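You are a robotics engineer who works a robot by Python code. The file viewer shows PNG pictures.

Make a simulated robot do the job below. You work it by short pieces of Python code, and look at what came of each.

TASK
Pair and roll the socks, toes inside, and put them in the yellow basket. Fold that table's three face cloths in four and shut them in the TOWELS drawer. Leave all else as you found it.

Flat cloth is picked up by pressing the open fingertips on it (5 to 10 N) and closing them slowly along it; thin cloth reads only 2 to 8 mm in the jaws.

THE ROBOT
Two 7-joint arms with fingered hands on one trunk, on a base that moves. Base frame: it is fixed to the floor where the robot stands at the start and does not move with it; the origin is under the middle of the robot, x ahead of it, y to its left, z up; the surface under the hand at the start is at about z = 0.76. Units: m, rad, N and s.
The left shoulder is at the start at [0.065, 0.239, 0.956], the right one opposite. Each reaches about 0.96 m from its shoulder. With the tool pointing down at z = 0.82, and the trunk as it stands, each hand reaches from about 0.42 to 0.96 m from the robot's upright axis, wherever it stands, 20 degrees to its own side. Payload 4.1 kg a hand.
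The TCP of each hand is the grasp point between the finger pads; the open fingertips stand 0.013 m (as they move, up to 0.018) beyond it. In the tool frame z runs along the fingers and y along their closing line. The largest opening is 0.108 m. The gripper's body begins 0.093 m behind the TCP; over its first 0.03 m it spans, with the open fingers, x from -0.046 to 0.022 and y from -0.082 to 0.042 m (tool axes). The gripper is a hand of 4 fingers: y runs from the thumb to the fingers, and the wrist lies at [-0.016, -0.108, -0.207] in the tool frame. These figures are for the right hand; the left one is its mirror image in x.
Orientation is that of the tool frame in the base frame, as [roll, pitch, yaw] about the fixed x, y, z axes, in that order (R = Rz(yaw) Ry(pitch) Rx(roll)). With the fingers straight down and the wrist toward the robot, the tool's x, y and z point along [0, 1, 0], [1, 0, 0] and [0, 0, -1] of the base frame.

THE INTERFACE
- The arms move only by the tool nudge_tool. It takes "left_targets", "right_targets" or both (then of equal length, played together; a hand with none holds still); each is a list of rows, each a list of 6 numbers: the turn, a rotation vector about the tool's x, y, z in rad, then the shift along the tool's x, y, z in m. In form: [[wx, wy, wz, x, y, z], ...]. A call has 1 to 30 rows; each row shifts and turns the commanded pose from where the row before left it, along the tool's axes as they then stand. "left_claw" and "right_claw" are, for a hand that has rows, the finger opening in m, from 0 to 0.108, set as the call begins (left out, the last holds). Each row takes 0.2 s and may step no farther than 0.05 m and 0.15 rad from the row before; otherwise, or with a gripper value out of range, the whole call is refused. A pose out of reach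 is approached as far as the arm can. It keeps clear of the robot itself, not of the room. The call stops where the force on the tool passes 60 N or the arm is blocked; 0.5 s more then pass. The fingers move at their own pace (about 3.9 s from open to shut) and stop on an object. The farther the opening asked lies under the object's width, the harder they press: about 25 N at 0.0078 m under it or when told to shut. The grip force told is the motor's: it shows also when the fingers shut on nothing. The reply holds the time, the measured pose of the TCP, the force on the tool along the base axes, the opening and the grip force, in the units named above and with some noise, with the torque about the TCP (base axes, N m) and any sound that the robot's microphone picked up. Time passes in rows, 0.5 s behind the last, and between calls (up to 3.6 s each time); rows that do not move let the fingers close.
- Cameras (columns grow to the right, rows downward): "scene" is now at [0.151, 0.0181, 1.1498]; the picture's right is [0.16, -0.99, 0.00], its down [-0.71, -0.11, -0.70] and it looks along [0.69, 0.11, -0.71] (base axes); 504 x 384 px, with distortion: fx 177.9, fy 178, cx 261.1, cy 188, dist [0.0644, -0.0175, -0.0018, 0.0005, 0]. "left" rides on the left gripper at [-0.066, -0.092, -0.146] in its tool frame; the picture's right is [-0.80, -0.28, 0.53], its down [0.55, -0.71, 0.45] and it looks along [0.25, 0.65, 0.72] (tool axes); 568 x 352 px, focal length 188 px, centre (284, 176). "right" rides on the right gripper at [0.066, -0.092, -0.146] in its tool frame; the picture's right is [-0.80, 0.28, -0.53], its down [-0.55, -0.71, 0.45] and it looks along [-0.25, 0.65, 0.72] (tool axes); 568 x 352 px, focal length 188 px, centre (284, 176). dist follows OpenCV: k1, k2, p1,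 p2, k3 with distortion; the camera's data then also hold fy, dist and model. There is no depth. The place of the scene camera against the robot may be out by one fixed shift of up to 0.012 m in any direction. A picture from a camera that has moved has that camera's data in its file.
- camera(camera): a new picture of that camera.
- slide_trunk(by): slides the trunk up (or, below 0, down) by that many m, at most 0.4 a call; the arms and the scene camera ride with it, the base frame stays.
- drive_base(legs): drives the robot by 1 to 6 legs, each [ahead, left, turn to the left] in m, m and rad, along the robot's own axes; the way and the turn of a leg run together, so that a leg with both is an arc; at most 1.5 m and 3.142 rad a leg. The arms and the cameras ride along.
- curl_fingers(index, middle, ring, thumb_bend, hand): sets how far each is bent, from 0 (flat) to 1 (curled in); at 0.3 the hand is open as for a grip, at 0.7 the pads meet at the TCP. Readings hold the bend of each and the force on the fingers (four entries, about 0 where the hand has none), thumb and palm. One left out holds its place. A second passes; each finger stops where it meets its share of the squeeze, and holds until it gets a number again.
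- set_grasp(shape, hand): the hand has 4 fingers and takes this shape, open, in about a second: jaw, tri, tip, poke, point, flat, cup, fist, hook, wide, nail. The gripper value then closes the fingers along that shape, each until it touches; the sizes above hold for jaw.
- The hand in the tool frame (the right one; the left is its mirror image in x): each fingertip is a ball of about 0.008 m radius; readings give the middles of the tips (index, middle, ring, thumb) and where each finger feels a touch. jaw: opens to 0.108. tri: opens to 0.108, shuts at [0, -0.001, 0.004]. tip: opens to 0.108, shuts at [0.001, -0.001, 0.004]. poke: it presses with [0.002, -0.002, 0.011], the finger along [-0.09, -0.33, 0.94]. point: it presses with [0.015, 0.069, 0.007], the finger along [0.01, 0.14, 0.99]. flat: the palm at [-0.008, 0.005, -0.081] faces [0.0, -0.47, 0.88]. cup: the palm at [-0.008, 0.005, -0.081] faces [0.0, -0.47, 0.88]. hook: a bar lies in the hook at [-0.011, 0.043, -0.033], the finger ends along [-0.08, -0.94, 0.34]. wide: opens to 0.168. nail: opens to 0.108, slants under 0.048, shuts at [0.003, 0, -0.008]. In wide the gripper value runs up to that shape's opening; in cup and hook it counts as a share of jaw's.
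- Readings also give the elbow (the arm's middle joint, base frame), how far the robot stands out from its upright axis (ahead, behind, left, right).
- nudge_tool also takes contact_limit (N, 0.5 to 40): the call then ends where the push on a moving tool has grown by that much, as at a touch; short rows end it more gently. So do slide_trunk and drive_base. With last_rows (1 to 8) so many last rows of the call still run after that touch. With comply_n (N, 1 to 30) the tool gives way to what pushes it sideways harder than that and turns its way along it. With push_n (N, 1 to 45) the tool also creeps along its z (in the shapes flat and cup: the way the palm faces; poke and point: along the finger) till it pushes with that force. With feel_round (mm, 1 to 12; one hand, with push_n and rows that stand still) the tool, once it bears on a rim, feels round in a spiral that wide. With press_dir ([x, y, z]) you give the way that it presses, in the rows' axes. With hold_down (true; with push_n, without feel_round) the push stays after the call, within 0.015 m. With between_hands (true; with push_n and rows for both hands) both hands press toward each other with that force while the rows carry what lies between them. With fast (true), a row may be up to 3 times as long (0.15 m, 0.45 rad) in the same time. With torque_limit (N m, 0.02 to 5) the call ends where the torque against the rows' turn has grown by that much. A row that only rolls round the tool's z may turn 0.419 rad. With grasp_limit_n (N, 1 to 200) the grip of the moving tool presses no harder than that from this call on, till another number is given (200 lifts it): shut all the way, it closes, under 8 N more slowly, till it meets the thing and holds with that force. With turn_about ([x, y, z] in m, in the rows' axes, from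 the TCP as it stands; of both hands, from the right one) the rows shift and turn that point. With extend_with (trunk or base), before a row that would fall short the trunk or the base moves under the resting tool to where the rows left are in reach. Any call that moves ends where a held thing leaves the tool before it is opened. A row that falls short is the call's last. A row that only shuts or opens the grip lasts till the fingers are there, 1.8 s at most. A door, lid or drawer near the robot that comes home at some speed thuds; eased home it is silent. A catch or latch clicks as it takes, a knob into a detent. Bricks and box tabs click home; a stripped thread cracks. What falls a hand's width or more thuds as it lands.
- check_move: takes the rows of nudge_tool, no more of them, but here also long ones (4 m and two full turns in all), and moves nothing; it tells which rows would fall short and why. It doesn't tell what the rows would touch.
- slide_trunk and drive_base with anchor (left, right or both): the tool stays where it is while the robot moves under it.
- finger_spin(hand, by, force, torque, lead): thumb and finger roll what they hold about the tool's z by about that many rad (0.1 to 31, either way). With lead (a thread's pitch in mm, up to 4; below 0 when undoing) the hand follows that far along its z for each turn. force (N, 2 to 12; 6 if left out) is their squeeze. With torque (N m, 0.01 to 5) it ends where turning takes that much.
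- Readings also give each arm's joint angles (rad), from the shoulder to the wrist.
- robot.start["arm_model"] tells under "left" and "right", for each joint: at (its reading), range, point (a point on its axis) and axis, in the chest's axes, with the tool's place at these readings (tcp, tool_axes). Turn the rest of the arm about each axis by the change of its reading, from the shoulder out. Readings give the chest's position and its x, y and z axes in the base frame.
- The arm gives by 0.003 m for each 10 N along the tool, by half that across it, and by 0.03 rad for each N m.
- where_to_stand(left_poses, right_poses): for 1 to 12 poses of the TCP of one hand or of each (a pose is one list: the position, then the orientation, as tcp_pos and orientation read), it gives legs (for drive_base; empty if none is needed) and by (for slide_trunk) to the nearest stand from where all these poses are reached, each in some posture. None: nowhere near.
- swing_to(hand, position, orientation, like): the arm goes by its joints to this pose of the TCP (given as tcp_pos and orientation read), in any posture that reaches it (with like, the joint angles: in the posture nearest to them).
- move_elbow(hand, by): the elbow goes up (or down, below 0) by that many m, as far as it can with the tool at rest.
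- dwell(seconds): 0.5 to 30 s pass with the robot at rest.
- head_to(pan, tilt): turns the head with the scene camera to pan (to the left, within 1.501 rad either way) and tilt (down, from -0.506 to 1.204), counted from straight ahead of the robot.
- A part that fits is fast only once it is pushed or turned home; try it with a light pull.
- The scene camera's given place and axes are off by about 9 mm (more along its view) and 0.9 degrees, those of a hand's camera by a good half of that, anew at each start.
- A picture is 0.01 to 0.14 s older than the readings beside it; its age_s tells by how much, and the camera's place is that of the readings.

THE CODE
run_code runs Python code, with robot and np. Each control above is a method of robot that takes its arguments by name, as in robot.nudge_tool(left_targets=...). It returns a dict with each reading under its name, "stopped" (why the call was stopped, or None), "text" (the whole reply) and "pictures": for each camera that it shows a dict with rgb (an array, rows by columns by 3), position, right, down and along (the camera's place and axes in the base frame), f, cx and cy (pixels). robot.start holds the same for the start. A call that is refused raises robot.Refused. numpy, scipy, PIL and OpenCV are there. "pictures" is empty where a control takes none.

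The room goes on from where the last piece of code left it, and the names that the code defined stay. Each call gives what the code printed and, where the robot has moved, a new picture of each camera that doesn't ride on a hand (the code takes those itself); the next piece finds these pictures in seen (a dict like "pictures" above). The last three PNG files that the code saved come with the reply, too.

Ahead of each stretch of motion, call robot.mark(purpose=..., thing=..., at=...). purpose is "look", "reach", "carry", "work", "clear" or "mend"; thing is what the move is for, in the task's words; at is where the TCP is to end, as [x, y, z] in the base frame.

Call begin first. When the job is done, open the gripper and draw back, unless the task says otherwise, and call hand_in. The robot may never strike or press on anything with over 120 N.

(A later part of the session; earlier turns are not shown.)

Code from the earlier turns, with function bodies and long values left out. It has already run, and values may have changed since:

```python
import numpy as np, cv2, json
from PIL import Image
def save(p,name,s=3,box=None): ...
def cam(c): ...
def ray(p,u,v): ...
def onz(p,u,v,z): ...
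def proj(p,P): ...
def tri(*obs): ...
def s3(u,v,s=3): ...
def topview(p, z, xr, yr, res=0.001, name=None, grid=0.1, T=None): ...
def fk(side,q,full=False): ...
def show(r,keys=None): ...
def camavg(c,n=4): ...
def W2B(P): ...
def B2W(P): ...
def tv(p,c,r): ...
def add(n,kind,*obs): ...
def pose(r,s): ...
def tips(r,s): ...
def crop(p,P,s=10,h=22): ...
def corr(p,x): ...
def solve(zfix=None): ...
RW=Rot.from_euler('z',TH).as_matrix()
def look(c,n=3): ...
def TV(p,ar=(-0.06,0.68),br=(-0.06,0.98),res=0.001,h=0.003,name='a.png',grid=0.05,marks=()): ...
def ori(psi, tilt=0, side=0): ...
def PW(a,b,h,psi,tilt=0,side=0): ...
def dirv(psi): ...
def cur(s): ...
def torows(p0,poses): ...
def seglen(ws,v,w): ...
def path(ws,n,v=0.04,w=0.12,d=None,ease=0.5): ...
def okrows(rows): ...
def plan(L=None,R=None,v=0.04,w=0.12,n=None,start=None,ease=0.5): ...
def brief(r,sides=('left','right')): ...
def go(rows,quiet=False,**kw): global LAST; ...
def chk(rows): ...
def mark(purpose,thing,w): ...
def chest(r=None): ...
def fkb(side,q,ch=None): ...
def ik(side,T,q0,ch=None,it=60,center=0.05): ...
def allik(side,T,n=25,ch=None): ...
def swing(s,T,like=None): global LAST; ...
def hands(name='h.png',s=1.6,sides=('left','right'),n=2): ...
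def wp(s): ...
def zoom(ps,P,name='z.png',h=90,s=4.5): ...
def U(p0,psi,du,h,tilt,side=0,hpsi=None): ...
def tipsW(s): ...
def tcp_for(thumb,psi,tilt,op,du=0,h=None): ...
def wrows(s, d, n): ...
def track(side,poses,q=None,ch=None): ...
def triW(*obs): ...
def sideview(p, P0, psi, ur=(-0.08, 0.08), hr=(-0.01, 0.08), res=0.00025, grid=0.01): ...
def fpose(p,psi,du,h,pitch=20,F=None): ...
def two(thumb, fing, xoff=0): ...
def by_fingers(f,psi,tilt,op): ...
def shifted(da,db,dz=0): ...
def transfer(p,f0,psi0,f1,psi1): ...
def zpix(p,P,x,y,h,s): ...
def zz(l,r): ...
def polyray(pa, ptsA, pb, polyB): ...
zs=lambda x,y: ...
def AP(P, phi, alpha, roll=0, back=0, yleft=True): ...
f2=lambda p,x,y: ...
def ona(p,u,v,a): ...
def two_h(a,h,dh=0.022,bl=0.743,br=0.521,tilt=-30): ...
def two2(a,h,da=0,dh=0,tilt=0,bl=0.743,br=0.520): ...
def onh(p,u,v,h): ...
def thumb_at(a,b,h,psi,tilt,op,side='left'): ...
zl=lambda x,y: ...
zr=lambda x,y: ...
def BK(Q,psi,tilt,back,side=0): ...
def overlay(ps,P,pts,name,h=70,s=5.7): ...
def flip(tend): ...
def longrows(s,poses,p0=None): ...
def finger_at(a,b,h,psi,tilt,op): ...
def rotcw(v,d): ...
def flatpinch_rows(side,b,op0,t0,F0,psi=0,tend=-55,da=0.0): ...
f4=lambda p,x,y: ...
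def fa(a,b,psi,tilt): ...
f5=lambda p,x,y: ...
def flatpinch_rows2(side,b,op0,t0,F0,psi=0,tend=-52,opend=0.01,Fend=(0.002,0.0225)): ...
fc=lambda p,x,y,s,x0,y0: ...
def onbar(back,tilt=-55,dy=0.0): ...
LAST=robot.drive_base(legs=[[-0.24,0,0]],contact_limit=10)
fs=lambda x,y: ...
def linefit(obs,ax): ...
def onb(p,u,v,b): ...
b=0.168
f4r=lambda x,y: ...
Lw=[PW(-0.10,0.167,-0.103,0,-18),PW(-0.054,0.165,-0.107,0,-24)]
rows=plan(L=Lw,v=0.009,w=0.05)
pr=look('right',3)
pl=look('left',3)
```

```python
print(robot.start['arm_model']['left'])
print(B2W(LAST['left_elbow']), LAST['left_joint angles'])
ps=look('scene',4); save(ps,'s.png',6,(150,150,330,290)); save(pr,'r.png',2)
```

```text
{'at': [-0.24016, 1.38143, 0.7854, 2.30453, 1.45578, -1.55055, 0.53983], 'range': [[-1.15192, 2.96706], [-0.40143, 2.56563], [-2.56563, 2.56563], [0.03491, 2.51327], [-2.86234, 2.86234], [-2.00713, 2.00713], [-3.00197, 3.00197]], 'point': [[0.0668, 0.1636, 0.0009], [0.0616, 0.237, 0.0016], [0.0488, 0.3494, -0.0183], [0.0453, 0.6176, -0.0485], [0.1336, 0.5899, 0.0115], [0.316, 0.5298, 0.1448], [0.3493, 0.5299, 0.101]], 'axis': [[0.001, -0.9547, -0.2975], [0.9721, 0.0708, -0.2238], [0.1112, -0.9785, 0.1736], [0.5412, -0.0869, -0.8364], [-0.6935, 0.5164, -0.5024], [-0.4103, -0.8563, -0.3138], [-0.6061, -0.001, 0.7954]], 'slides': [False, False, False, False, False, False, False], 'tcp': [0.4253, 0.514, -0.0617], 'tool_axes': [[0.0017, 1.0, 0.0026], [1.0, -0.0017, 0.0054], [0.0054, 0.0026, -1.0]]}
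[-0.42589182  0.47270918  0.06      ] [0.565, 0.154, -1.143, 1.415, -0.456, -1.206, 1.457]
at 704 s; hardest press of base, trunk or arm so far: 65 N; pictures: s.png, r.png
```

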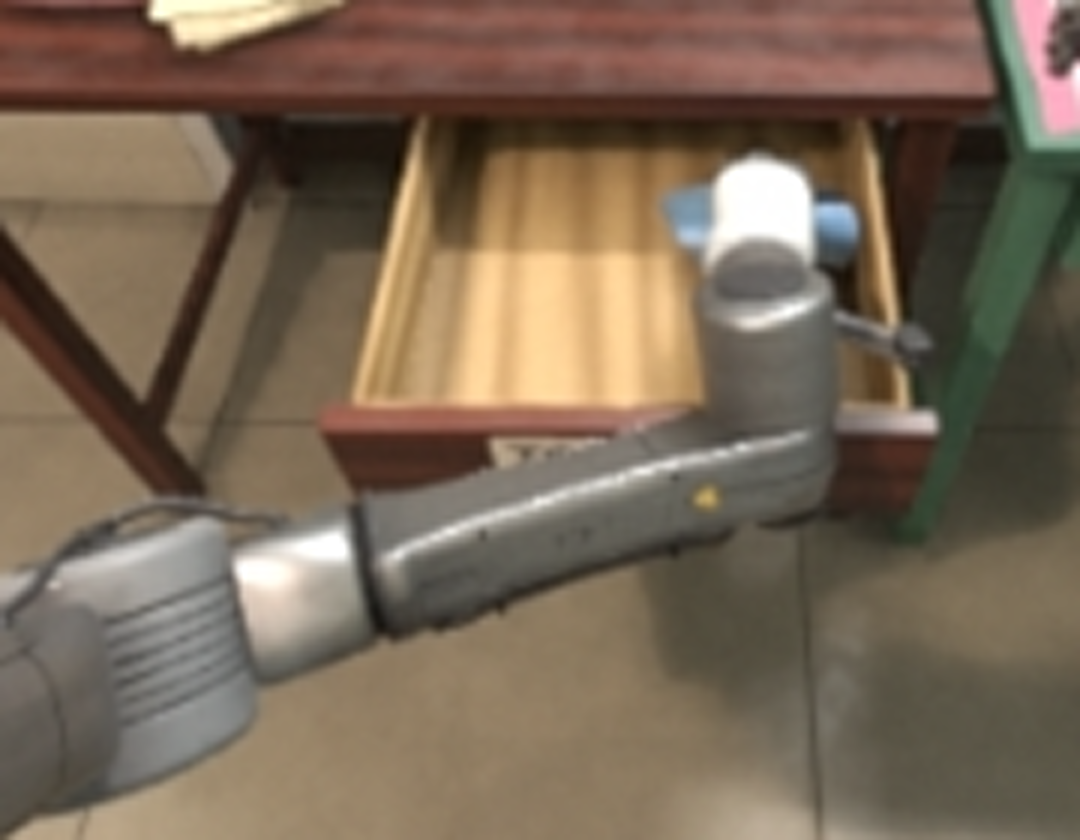

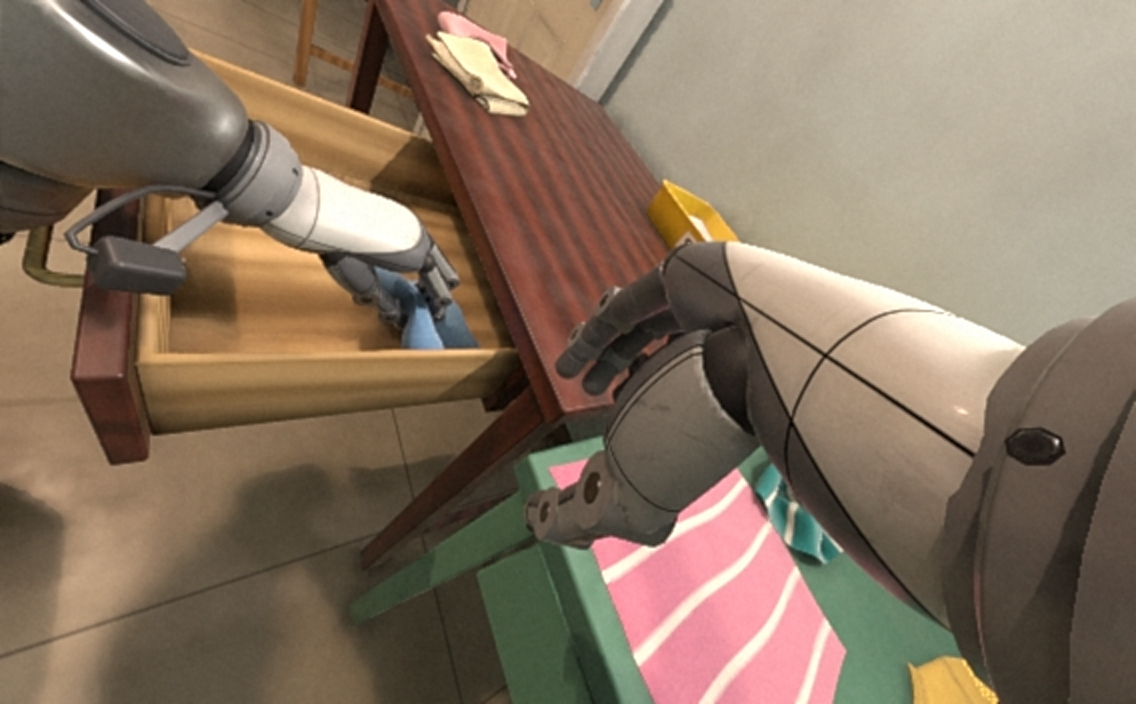

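```python
q=np.array(LAST['left_joint angles']); P,R,pts,axs=fkb('left',q,chest())
ptsW=B2W(pts); axW=axs@RW
for i in range(3,7): print(i+1,ptsW[i].round(3),axW[i].round(2))
Pw,Rw_=cur('left'); wr=B2W(Pw+Rw_@np.array([0.016,-0.108,-0.207])); print('wrist',wr.round(3))
# overlay the joint-6 axis in both pictures
ims=[]
for p,s,box in ((ps,6,(150,150,330,290)),(pr,4,(0,0,270,210))):
    im=cv2.resize(p['rgb'][box[1]:box[3],box[0]:box[2]],None,fx=s,fy=s,interpolation=cv2.INTER_CUBIC).copy()
    for t in np.arange(-0.12,0.121,0.02):
        u=(proj(p,W2B(wr+t*axW[5]))[0]-box[:2]+.5)*s; cv2.circle(im,(int(u[0]),int(u[1])),4,(255,0,0) if t>0.001 else (0,0,255),-1)
    for t in np.arange(0,1.01,0.1):
        u=(proj(p,W2B(wr+t*(ptsW[4]-wr)))[0]-box[:2]+.5)*s; cv2.circle(im,(int(u[0]),int(u[1])),4,(0,255,0),-1)
    ims.append(im)
Image.fromarray(np.hstack(ims)).save('z.png')
print('drawer front now',onh(*fc(ps,600,408,6,150,150),-0.033),onh(*f2(pr,132,300),-0.033),onh(*f2(pr,78,376),-0.033))
```

```text
4 [-0.425  0.47   0.061] [-0.8  -0.26 -0.54]
5 [-0.372  0.38   0.026] [-0.36  0.93  0.08]
6 [-0.259  0.179  0.063] [-0.51 -0.12 -0.85]
7 [-0.212  0.178  0.035] [-0.86  0.01  0.51]
wrist [-0.257  0.18   0.062]
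drawer front now [-0.2452  0.2781 -0.033 ] [-0.2438  0.1215 -0.033 ] [-0.2591  0.0731 -0.033 ]
at 704 s; hardest press of base, trunk or arm so far: 65 N; pictures: none, as the robot has not moved
```

View /tmp/z.png

```text
The path /tmp/z.png does not exist. Please provide a valid path.
```

```python
Image.fromarray(np.hstack(ims)).save('z2.png')
```

```text
at 704 s; hardest press of base, trunk or arm so far: 65 N; pictures: none, as the robot has not moved
```

```python
Image.fromarray(cv2.resize(np.hstack(ims),None,fx=0.7,fy=0.7,interpolation=cv2.INTER_AREA)).save('z3.png')
```

```text
at 704 s; hardest press of base, trunk or arm so far: 65 N; pictures: z3.png
```

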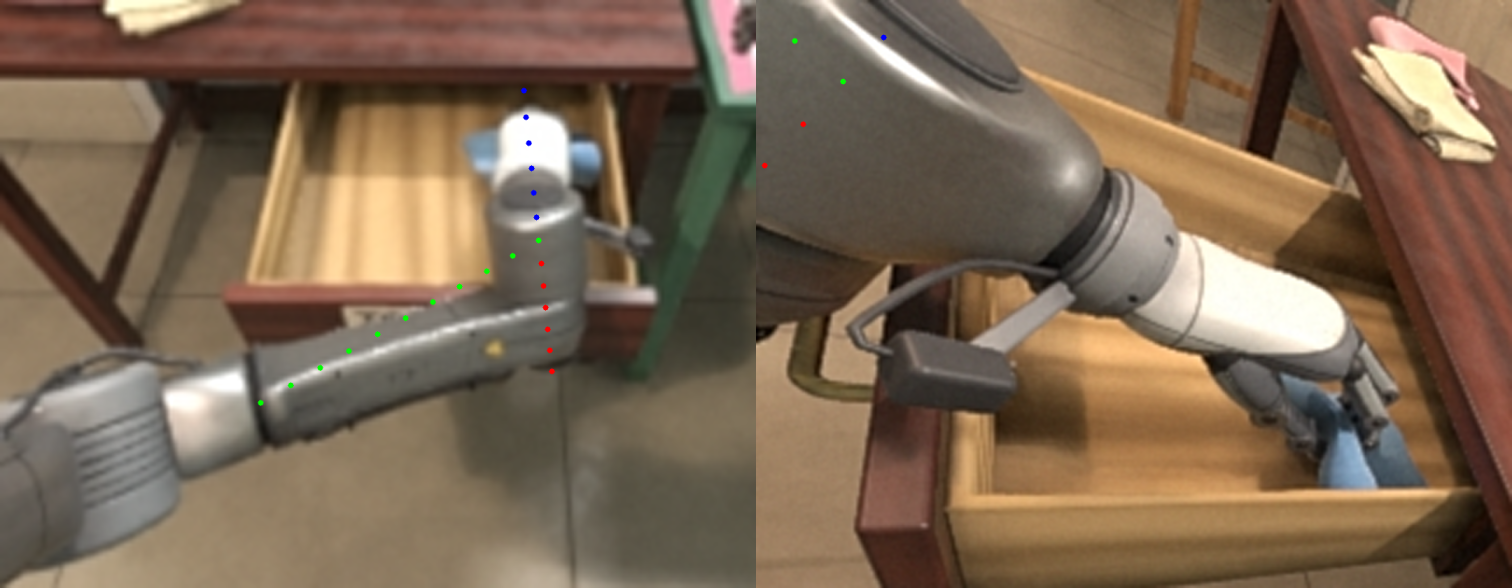

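```python
def boxd(X,lo,hi): return np.linalg.norm(np.maximum(np.maximum(np.array(lo)-X,X-np.array(hi)),0),axis=-1)
DF=-0.252   # drawer front, outer face
def armclear(side,q,ch=None):
    P,R,pts,axs=fkb(side,q,ch or chest()); pts=B2W(pts); ax=axs@RW
    sx=0.016 if side=='left' else -0.016
    w=B2W(P+R@np.array([sx,-0.108,-0.207]))
    a6=ax[5]*(1 if side=='left' else SG6)
    e=w+0.075*a6
    u=np.cross(a6,[0,0,1.]);u/=np.linalg.norm(u);v=np.cross(a6,u); th=np.linspace(0,2*np.pi,16,endpoint=False)
    ring=0.041*(np.outer(np.cos(th),u)+np.outer(np.sin(th),v))
    cyl=np.vstack([w+t*a6+ring for t in np.linspace(-0.03,0.112,8)])
    fore=np.linspace(pts[4],e,14); up=np.linspace(pts[3],pts[4],5)
    cam=B2W(P+R@np.array([-0.066 if side=='left' else 0.066,-0.092,-0.146]))[None]
    boxes={'drawer':([DF,0.069,-0.149],[0.01,0.448,-0.033]),'handle':([DF-0.052,0.19,-0.116],[DF,0.325,-0.10]),'table':([0,0,-0.03],[0.63,0.92,0.001]),'green':([-0.048,-1.2,-0.035],[0.63,0.003,0.002])}
    out={}
    for n,(lo,hi) in boxes.items():
        out[n]=round(float(min(boxd(cyl,lo,hi).min(),boxd(fore,lo,hi).min()-0.037,boxd(up,lo,hi).min()-0.06,boxd(cam,lo,hi).min()-0.022)),3)
    return out,a6.round(2),pts[3].round(2)
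SG6=1
print('now',armclear('left',q))
qr=np.array(LAST['right_joint angles']); qq,_,_=ik('right',PW(-0.08,0.28,-0.089,0,-22),q); print('right sign test',armclear('right',qq))
def trackc(side,poses,q=None,ch=None):
    q=np.array(LAST[side+'_joint angles']) if q is None else q
    for T in poses:
        q,e,el=ik(side,T,q,ch); print('  ',B2W(T[0]).round(3),q.round(2),'err %.3f'%e,*armclear(side,q,ch))
    return q
trackc('left',[PW(-0.081,0.161,-0.086,0,-15),PW(-0.074,0.162,-0.092,0,-6),PW(-0.068,0.163,-0.098,0,-2)])
```

```text
now ({'drawer': 0.017, 'handle': 0.048, 'table': 0.2, 'green': 0.175}, array([-0.51, -0.12, -0.85]), array([-0.43,  0.47,  0.06]))
right sign test ({'drawer': 0.023, 'handle': 0.096, 'table': 0.198, 'green': 0.268}, array([ 0.51, -0.17,  0.84]), array([-0.44, -0.02,  0.05]))
   [-0.081  0.161 -0.086] [ 0.59  0.14 -1.09  1.44 -0.29 -1.27  1.34] err 0.000 {'drawer': 0.023, 'handle': 0.077, 'table': 0.188, 'green': 0.165} [-0.6  -0.23 -0.77] [-0.42  0.46  0.07]
   [-0.074  0.162 -0.092] [ 0.69  0.16 -1.1   1.41 -0.04 -1.31  1.31] err 0.000 {'drawer': 0.031, 'handle': 0.102, 'table': 0.164, 'green': 0.145} [-0.71 -0.26 -0.66] [-0.39  0.46  0.09]
   [-0.068  0.163 -0.098] [ 0.76  0.18 -1.15  1.38  0.1  -1.3   1.34] err 0.000 {'drawer': 0.037, 'handle': 0.108, 'table': 0.149, 'green': 0.134} [-0.76 -0.23 -0.61] [-0.36  0.47  0.11]
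at 704 s; hardest press of base, trunk or arm so far: 65 N; pictures: none, as the robot has not moved
```

```python
SG6=-1
mark('mend','blue face cloth',[-0.083,0.165,-0.098])
Lw=[PW(-0.082,0.162,-0.087,0,-16),PW(-0.083,0.166,-0.098,0,-7)]
rows=plan(L=Lw,v=0.009,w=0.05); go(rows,contact_limit=9)
print(armclear('left',np.array(LAST['left_joint angles'])))
if not LAST['stopped']:
    mark('clear','blue face cloth',[-0.11,0.166,-0.06])
    T0=PW(-0.088,0.166,-0.094,0,-7)
    r0=plan(L=[T0],n=7,ease=0); r1=plan(L=[PW(-0.10,0.166,-0.075,0,-6),PW(-0.118,0.166,-0.06,0,-4)],v=0.012,start={'left':T0})
    go({k:r0[k]+r1[k] for k in r0},left_claw=0.055)
pr=look('right',3); pl=look('left',3); ps=look('scene',3)
save(pl,'l.png',2); save(pr,'r.png',4,(30,20,300,220))
```

```text
t 705.8 stopped: None
  left W [-0.0827  0.166  -0.0972] psi 0.1 tilt -7.2 side 0.0 F [-0.1, -2.0, 1.1] open 0.0162 grip 11.3 ff [0.0, 0.1, 0.0, 0.0, 0.0, 0.0] q [0.61, 0.13, -1.05, 1.44, -0.14, -1.31, 1.26]
  extra {"left joints allow a turn about the tool's z of": [2.618, -0.873], 'hardest press of base, trunk or arm so far': '65 N', 'stops so far': 2}
({'drawer': 0.029, 'handle': 0.095, 'table': 0.176, 'green': 0.157}, array([-0.68, -0.31, -0.67]), array([-0.41,  0.46,  0.07]))
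t 708.5 stopped: None
  left W [-0.1184  0.1664 -0.0613] psi 0.0 tilt -3.9 side -0.1 F [0.6, -1.6, -0.1] open 0.0545 grip 0.1 ff [0.0, 0.0, 0.0, 0.0, 0.0, 0.0] q [0.6, 0.14, -1.03, 1.62, -0.09, -1.49, 1.21]
  extra {"left joints allow a turn about the tool's z of": [4.189, -0.873], 'hardest press of base, trunk or arm so far': '65 N', 'stops so far': 2}
at 709 s; hardest press of base, trunk or arm so far: 65 N; pictures: scene, l.png, r.png
```

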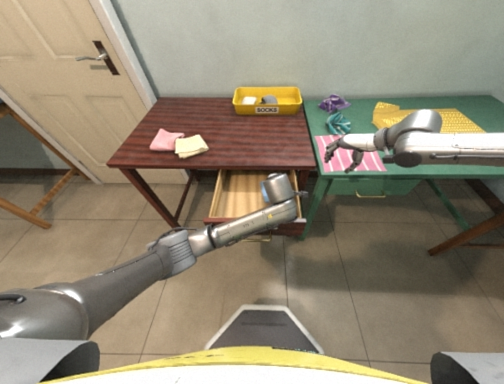

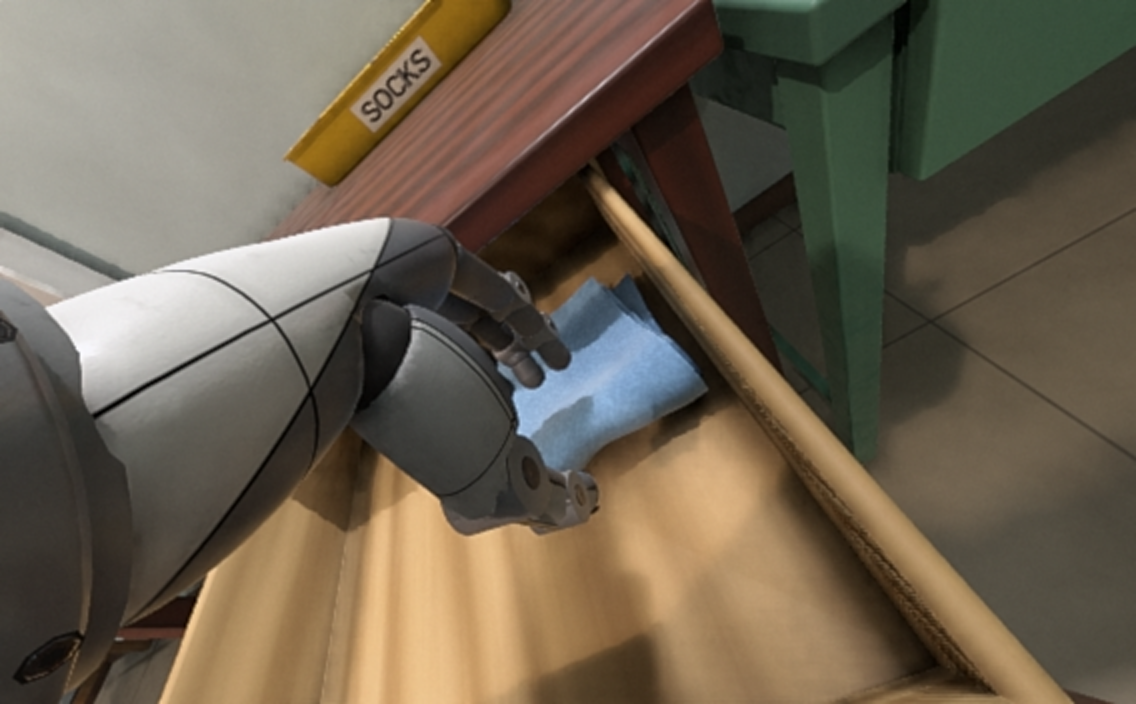

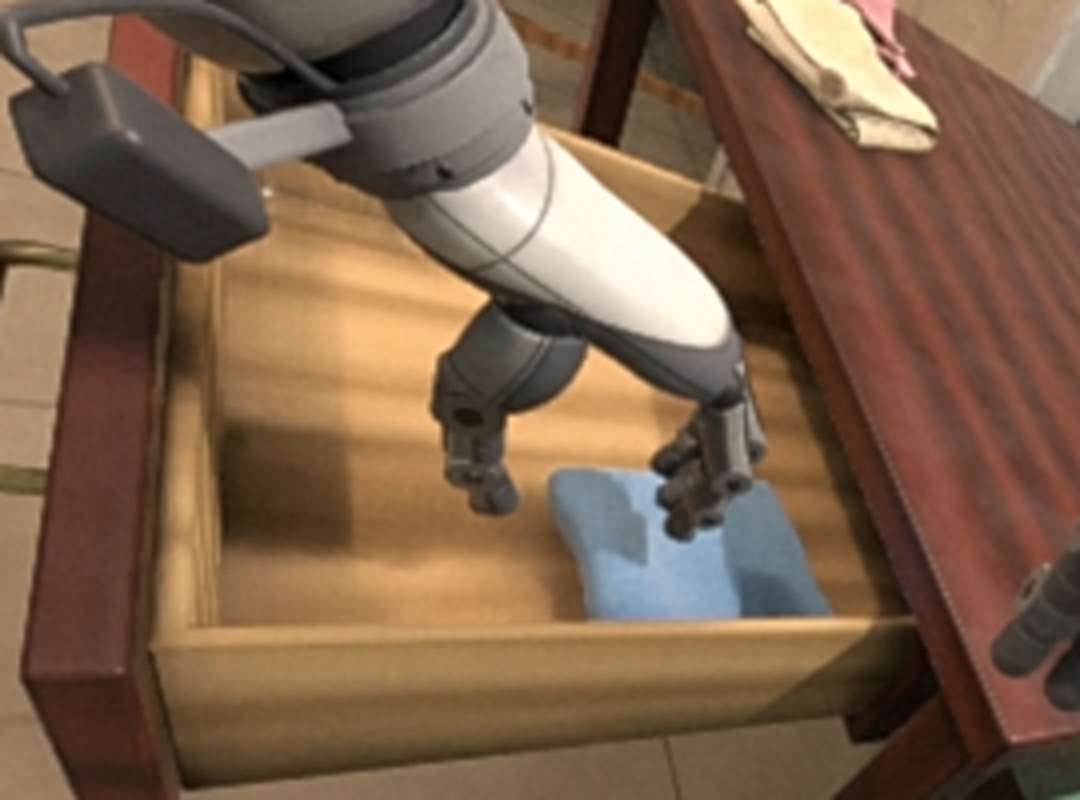

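```python
ims=[TV(p,(-0.28,0.12),(0.05,0.47),0.0008,-0.108,None) for p in (pl,pr,ps)]
Image.fromarray(np.hstack(ims)).save('a.png')
print('back',onh(*f2(pl,618,238),-0.125),'front floor',onh(*f2(pl,940,667),-0.125))
print('blue',[onh(*f2(pl,x,y),hh) for x,y,hh in [(708,390,-0.118),(593,278,-0.11),(632,276,-0.12)]],[onh(*f4r(x,y),-0.105) for x,y in [(550,480),(762,480)]])
```

```text
back [ 0.0626  0.0942 -0.125 ] front floor [-0.2335  0.0928 -0.125 ]
blue [array([-0.1109,  0.1038, -0.118 ]), array([ 0.0181,  0.1278, -0.11  ]), array([ 0.0049,  0.1027, -0.12  ])] [array([-0.1214,  0.2178, -0.105 ]), array([-0.0064,  0.2349, -0.105 ])]
at 709 s; hardest press of base, trunk or arm so far: 65 N; pictures: a.png
```

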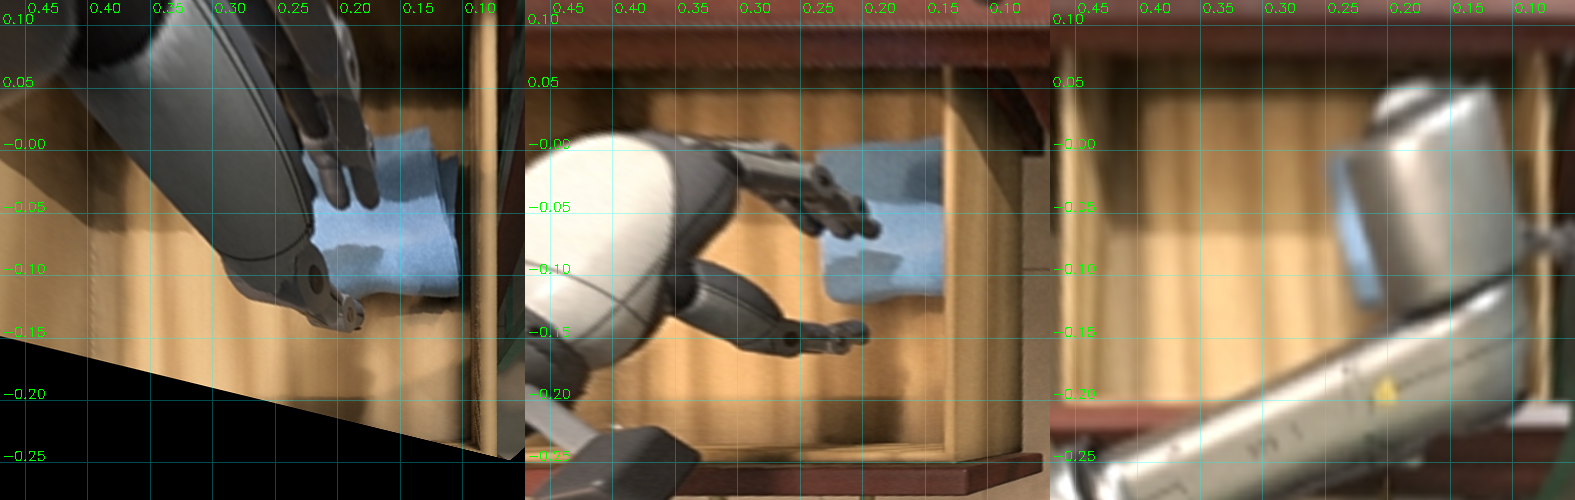

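```python
op=0.02
Lw=[finger_at(-0.125,0.165,-0.068,0,2,op),finger_at(-0.138,0.164,-0.085,0,5,op),finger_at(-0.136,0.164,-0.1125,0,5,op)]
L2=[finger_at(-0.083,0.163,-0.1125,0,3,op)]
trackc('left',Lw+L2)
r0=plan(L=Lw,v=0.010); r1=plan(L=L2,v=0.008,start={'left':Lw[-1]}); chk({k:r0[k]+r1[k] for k in r0})
```

```text
[-0.143  0.165 -0.063] [ 0.68  0.21 -1.13  1.68  0.11 -1.56  1.32] err 0.000 {'drawer': 0.086, 'handle': 0.134, 'table': 0.223, 'green': 0.2} [-0.79 -0.25 -0.56] [-0.39  0.48  0.09]
   [-0.156  0.164 -0.079] [ 0.77  0.27 -1.25  1.69  0.24 -1.53  1.46] err 0.000 {'drawer': 0.085, 'handle': 0.144, 'table': 0.224, 'green': 0.199} [-0.84 -0.11 -0.53] [-0.36  0.5   0.12]
   [-0.154  0.164 -0.107] [ 0.77  0.27 -1.31  1.63  0.24 -1.46  1.5 ] err 0.000 {'drawer': 0.058, 'handle': 0.117, 'table': 0.215, 'green': 0.19} [-0.85 -0.07 -0.53] [-0.36  0.5   0.12]
   [-0.101  0.163 -0.108] [ 0.82  0.25 -1.29  1.47  0.26 -1.35  1.45] err 0.000 {'drawer': 0.044, 'handle': 0.111, 'table': 0.168, 'green': 0.149} [-0.82 -0.12 -0.56] [-0.35  0.48  0.13]
15 rows: every row is in reach
left fingertips at the last pose, as now bent (base frame): [[0.564, 0.283, 0.666], [0.567, 0.302, 0.666], [0.57, 0.319, 0.67], [0.496, 0.306, 0.671]]
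at 709 s; hardest press of base, trunk or arm so far: 65 N; pictures: scene
```

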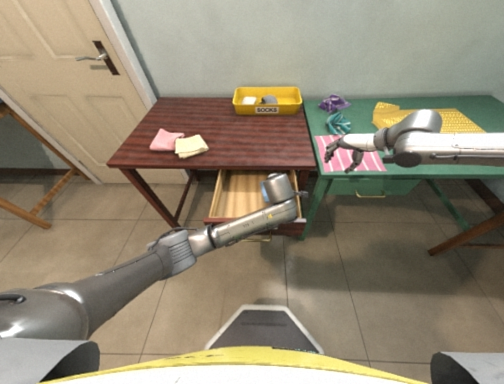

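```python
mark('carry','blue face cloth',B2W(L2[-1][0]))
go(r0,left_claw=op,quiet=True); print(armclear('left',np.array(LAST['left_joint angles'])),tipsW('left'))
if not LAST['stopped']: go(plan(L=L2,v=0.008),contact_limit=9); print(armclear('left',np.array(LAST['left_joint angles'])))
pr=look('right',3); pl=look('left',3)
save(pl,'l.png',2); save(pr,'r.png',4,(30,20,300,220))
ims=[TV(p,(-0.28,0.12),(0.05,0.47),0.0008,-0.108,None) for p in (pl,pr)]
Image.fromarray(np.hstack(ims)).save('a.png')
```

```text
({'drawer': 0.06, 'handle': 0.107, 'table': 0.218, 'green': 0.192}, array([-0.78, -0.37, -0.5 ]), array([-0.43,  0.46,  0.06])) [[-0.1371428   0.1555348  -0.11225341]
 [-0.13795064  0.17403106 -0.11084424]
 [-0.13552256  0.19092836 -0.1080095 ]
 [-0.17202288  0.16478441 -0.10803858]]
t 713.1 stopped: None
  left W [-0.1005  0.1633 -0.1077] psi 0.0 tilt 3.5 side -0.0 F [0.4, -0.4, -0.8] open 0.0209 grip 0.0 ff [0.1, 0.0, 0.1, 0.0, 0.0, 0.0] q [0.63, 0.09, -0.99, 1.42, 0.04, -1.4, 1.16]
  extra {"left joints allow a turn about the tool's z of": [2.269, -0.873], 'hardest press of base, trunk or arm so far': '65 N', 'stops so far': 2}
({'drawer': 0.049, 'handle': 0.104, 'table': 0.169, 'green': 0.15}, array([-0.76, -0.4 , -0.51]), array([-0.4 ,  0.44,  0.08]))
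at 713 s; hardest press of base, trunk or arm so far: 65 N; pictures: scene, l.png, r.png, a.png
```

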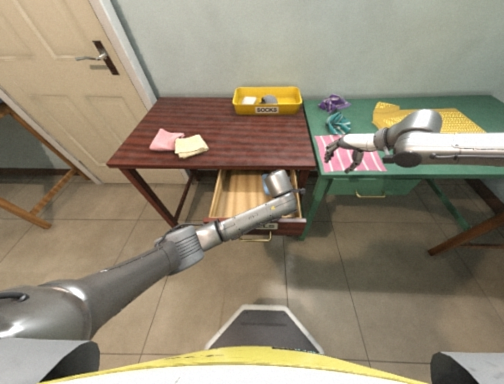

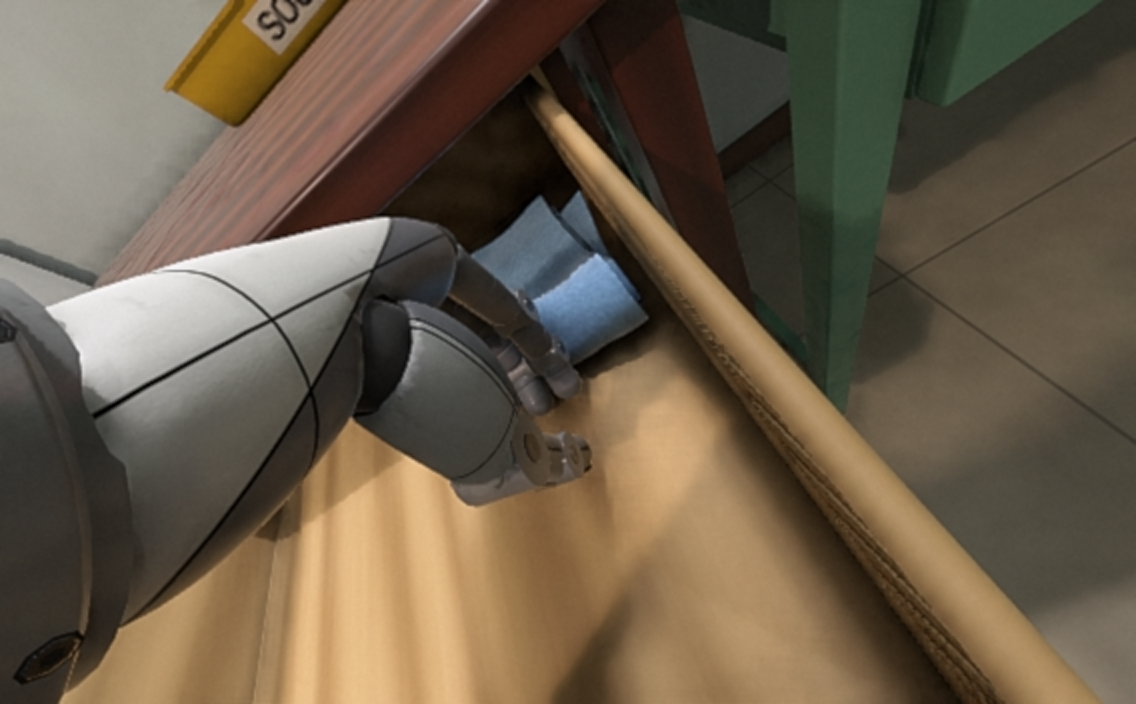

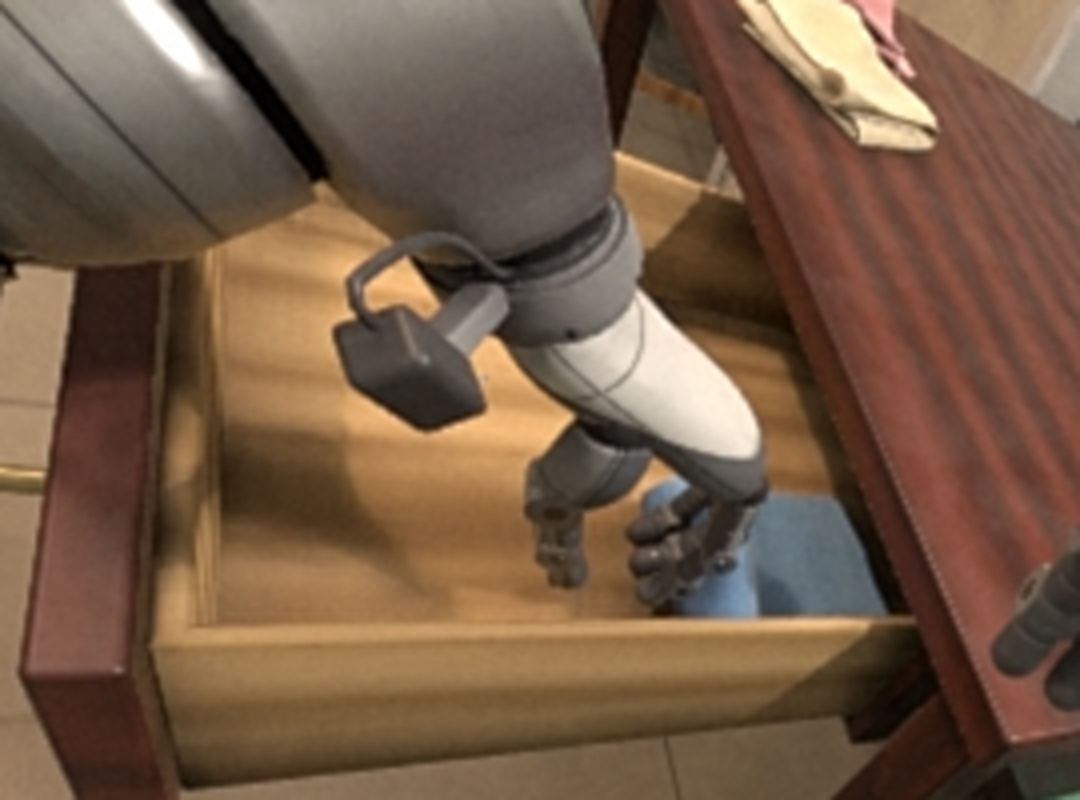

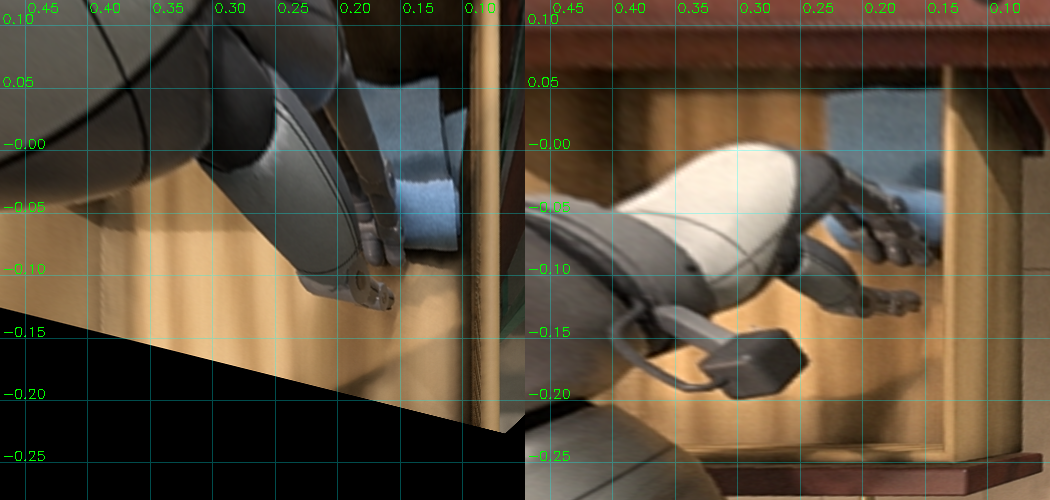

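```python
Lw=[PW(-0.118,0.166,-0.095,0,3),PW(-0.122,0.19,-0.01,0,2),PW(-0.09,0.28,0.075,0,1),PW(-0.04,0.335,0.10,0,0)]
Rw=[PW(-0.092,-0.035,0.09,47,-8),PW(-0.09,0.0,0.10,38,-7),PW(-0.08,0.09,0.105,22,-5),PW(-0.07,0.165,0.10,14,-3)]
rows=plan(L=Lw,R=Rw,v=0.028,w=0.1); chk(rows)
ql=trackc('left',Lw); qr=trackc('right',Rw)
ch=shifted(0.096,0.37)
print('after the drive')
trackc('right',[finger_at(0.11,0.575,0.02,22,3,0.06),finger_at(0.05,0.575,0.02,14,-12,0.06),finger_at(0.012,0.575,0.02,10,-40,0.06),PW(-0.008,0.575,0.013,10,-43),PW(-0.05,0.575,0.013,10,-43),PW(-0.05,0.575,0.16,10,-30)],qr,ch)
trackc('left',[finger_at(0.13,0.695,0.02,0,5,0.06),finger_at(0.05,0.695,0.02,0,-10,0.06),finger_at(0.012,0.695,0.02,0,-42,0.06),PW(-0.008,0.695,0.013,0,-47),PW(-0.01,0.695,0.11,0,-35)],ql,ch)
```

```text
12 rows: every row is in reach
left fingertips at the last pose, as now bent (base frame): [[0.633, 0.447, 0.875], [0.636, 0.465, 0.875], [0.64, 0.481, 0.879], [0.6, 0.462, 0.876]]
right fingertips at the last pose, as now bent (base frame): [[0.598, 0.306, 0.877], [0.599, 0.288, 0.878], [0.603, 0.27, 0.882], [0.524, 0.288, 0.875]]
   [-0.118  0.166 -0.095] [ 0.7   0.2  -1.13  1.54  0.13 -1.44  1.31] err 0.000 {'drawer': 0.064, 'handle': 0.124, 'table': 0.187, 'green': 0.168} [-0.8  -0.26 -0.54] [-0.38  0.48  0.09]
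   [-0.122  0.19  -0.01 ] [ 0.91  0.4  -1.26  1.82  0.36 -1.56  1.51] err 0.000 {'drawer': 0.133, 'handle': 0.203, 'table': 0.228, 'green': 0.222} [-0.82 -0.06 -0.57] [-0.32  0.53  0.17]
   [-0.09   0.28   0.075] [ 1.16  0.73 -1.37  2.01  0.62 -1.43  1.6 ] err 0.000 {'drawer': 0.218, 'handle': 0.285, 'table': 0.263, 'green': 0.31} [-0.81  0.03 -0.59] [-0.29  0.62  0.3 ]
   [-0.04   0.335  0.1  ] [ 1.2   0.84 -1.35  1.94  0.7  -1.3   1.49] err 0.000 {'drawer': 0.24, 'handle': 0.31, 'table': 0.256, 'green': 0.349} [-0.8  -0.08 -0.6 ] [-0.3   0.65  0.33]
   [-0.092 -0.035  0.09 ] [ 0.99  1.32 -1.26  2.03  1.22 -0.51  0.24] err 0.000 {'drawer': 0.269, 'handle': 0.394, 'table': 0.295, 'green': 0.255} [-0.82  0.54 -0.17] [-0.44 -0.35  0.37]
   [-0.09 -0.    0.1 ] [ 0.9   1.22 -1.12  2.09  0.91 -0.72  0.61] err 0.000 {'drawer': 0.258, 'handle': 0.371, 'table': 0.296, 'green': 0.265} [-0.83  0.4  -0.4 ] [-0.43 -0.34  0.33]
   [-0.08   0.09   0.105] [ 0.97  0.96 -1.15  2.1   0.63 -1.12  1.07] err 0.000 {'drawer': 0.237, 'handle': 0.332, 'table': 0.292, 'green': 0.283} [-0.78  0.2  -0.59] [-0.36 -0.27  0.28]
   [-0.07   0.165  0.1  ] [ 1.13  0.77 -1.28  2.    0.6  -1.28  1.32] err 0.000 {'drawer': 0.232, 'handle': 0.306, 'table': 0.28, 'green': 0.287} [-0.78  0.06 -0.62] [-0.31 -0.2   0.29]
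after the drive
   [0.075 0.561 0.026] [ 1.11  0.61 -1.3   1.66  0.73 -1.08  1.03] err 0.000 {'drawer': 0.196, 'handle': 0.297, 'table': 0.156, 'green': 0.311} [-0.85  0.21 -0.48] [-0.2   0.22  0.26]
   [0.013 0.566 0.016] [ 0.83  0.6  -1.23  1.91  0.15 -1.25  1.3 ] err 0.000 {'drawer': 0.126, 'handle': 0.197, 'table': 0.161, 'green': 0.273} [-0.68  0.1  -0.73] [-0.25  0.2   0.17]
   [-0.019  0.569 -0.001] [ 0.38  0.43 -1.07  1.8  -0.77 -1.01  1.41] err 0.000 {'drawer': 0.02, 'handle': 0.066, 'table': 0.177, 'green': 0.351} [-0.25  0.11 -0.96] [-0.39  0.23  0.05]
   [-0.008  0.575  0.013] [ 0.32  0.36 -0.97  1.77 -0.83 -0.92  1.35] err 0.000 {'drawer': 0.02, 'handle': 0.06, 'table': 0.17, 'green': 0.377} [-0.21  0.19 -0.96] [-0.41  0.25  0.03]
   [-0.05   0.575  0.013] [ 0.21  0.33 -0.95  1.86 -0.89 -0.93  1.28] err 0.000 {'drawer': 0.047, 'handle': 0.073, 'table': 0.211, 'green': 0.415} [-0.21  0.26 -0.94] [-0.45  0.26  0.02]
   [-0.05   0.575  0.16 ] [ 0.45  0.16 -0.78  2.22 -0.37 -1.52  0.71] err 0.000 {'drawer': 0.071, 'handle': 0.092, 'table': 0.27, 'green': 0.394} [-0.38  0.71 -0.6 ] [-0.36  0.33  0.04]
   [0.092 0.695 0.027] [ 1.13  0.7  -1.34  1.66  0.73 -1.2   1.35] err 0.000 {'drawer': 0.258, 'handle': 0.461, 'table': 0.158, 'green': 0.629} [-0.83 -0.22 -0.52] [-0.2   0.98  0.28]
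   [0.012 0.695 0.017] [ 0.84  0.73 -1.26  1.99  0.18 -1.37  1.51] err 0.000 {'drawer': 0.232, 'handle': 0.396, 'table': 0.156, 'green': 0.623} [-0.68 -0.06 -0.73] [-0.26  1.02  0.2 ]
   [-0.019  0.695 -0.002] [ 0.31  0.53 -1.02  1.84 -0.85 -1.1   1.52] err 0.000 {'drawer': 0.175, 'handle': 0.321, 'table': 0.168, 'green': 0.62} [-0.19 -0.05 -0.98] [-0.41  0.99  0.06]
   [-0.008  0.695  0.013] [ 0.21  0.43 -0.86  1.8  -0.99 -0.95  1.47] err 0.000 {'drawer': 0.175, 'handle': 0.323, 'table': 0.161, 'green': 0.619} [-0.1  -0.1  -0.99] [-0.45  0.96  0.03]
   [-0.01   0.695  0.11 ] [ 0.31  0.31 -0.71  2.11 -0.5  -1.28  0.89] err 0.000 {'drawer': 0.245, 'handle': 0.383, 'table': 0.222, 'green': 0.639} [-0.24 -0.63 -0.74] [-0.4   0.92  0.03]
at 713 s; hardest press of base, trunk or arm so far: 65 N; pictures: scene
```

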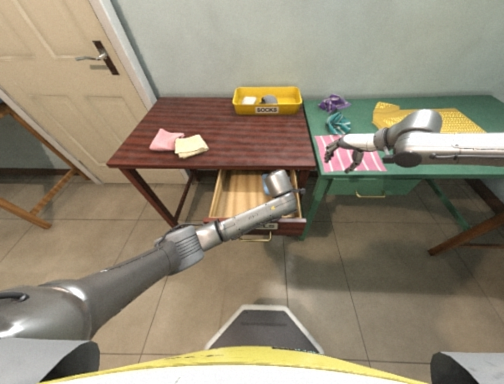

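```python
ps=look('scene',3); print('left table leg',onh(ps,47,229,-0.779),onh(ps,77,173,-0.779))
Lw=[PW(-0.118,0.166,-0.095,0,3),PW(-0.12,0.18,-0.01,0,2),PW(-0.08,0.24,0.075,0,2),PW(-0.015,0.275,0.10,0,3)]
Rw=[PW(-0.092,-0.037,0.09,47,-8),PW(-0.09,-0.02,0.095,42,-7),PW(-0.075,0.04,0.105,30,-3),PW(-0.045,0.10,0.10,20,2)]
rows=plan(L=Lw,R=Rw,v=0.028,w=0.1); chk(rows)
mark('reach','pink and yellow face cloths',[0.09,0.70,0.03])
go(rows,left_claw=0.06)
if not LAST['stopped']:
    LAST=robot.drive_base(legs=[[0.096,0.435,0.0]]); brief(LAST)
c,A=chest(); print(B2W(c),np.degrees(np.arctan2(*(RW.T@A[:,0])[[1,0]])))
pr=look('right',4); pl=look('left',4); ps=look('scene',3)
save(pl,'l.png',2); save(pr,'r.png',2)
ims=[TV(p,(-0.02,0.26),(0.45,0.80),0.00065,0.02,None) for p in (pl,pr,ps)]
Image.fromarray(np.hstack(ims)).save('a.png')
```

```text
left table leg [ 0.0585  1.9421 -0.779 ] [ 0.6609  2.1033 -0.779 ]
11 rows: every row is in reach
left fingertips at the last pose, as now bent (base frame): [[0.648, 0.384, 0.875], [0.651, 0.401, 0.874], [0.655, 0.418, 0.878], [0.615, 0.398, 0.877]]
right fingertips at the last pose, as now bent (base frame): [[0.61, 0.241, 0.873], [0.614, 0.224, 0.874], [0.619, 0.206, 0.878], [0.539, 0.216, 0.878]]
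t 716.5 stopped: None
  left W [-0.0161  0.2745  0.1001] psi 0.0 tilt 2.6 side 0.0 F [0.4, -1.1, -0.5] open 0.0592 grip 0.0 ff [0.1, 0.0, 0.0, 0.1, 0.0, 0.0] q [0.9, 0.37, -0.76, 1.7, 0.42, -1.66, 1.01]
  right W [-0.0454  0.0999  0.0999] psi 20.1 tilt 1.9 side 0.2 F [-2.1, 2.5, -0.8] open 0.0603 grip 0.1 ff [0.0, 0.0, 0.1, 0.0, 0.0, 0.1] q [1.21, 0.94, -1.35, 1.95, 0.83, -1.05, 1.11]
  extra {"left joints allow a turn about the tool's z of": [2.269, -0.698], "right joints allow a turn about the tool's z of": [1.047, -3.491], 'hardest press of base, trunk or arm so far': '65 N', 'stops so far': 2}
t 719.4 stopped: None
  left W [0.081  0.7067 0.1003] psi 0.1 tilt 2.6 side 0.1 F [-0.6, -1.2, -0.3] open 0.0592 grip 0.1 ff [0.0, 0.1, 0.1, 0.1, 0.0, 0.0] q [0.9, 0.37, -0.76, 1.7, 0.42, -1.66, 1.01]
  right W [0.0524 0.5316 0.1001] psi 20.2 tilt 1.9 side 0.2 F [-0.7, 0.2, 0.3] open 0.0603 grip 0.1 ff [0.0, 0.1, 0.0, 0.0, 0.0, 0.0] q [1.21, 0.94, -1.35, 1.95, 0.84, -1.05, 1.11]
  extra {'hardest press of base, trunk or arm so far': '65 N', 'stops so far': 2}
[-0.6172898   0.65480375  0.3771    ] -0.048858773944573115
at 719 s; hardest press of base, trunk or arm so far: 65 N; pictures: scene, l.png, r.png, a.png
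```

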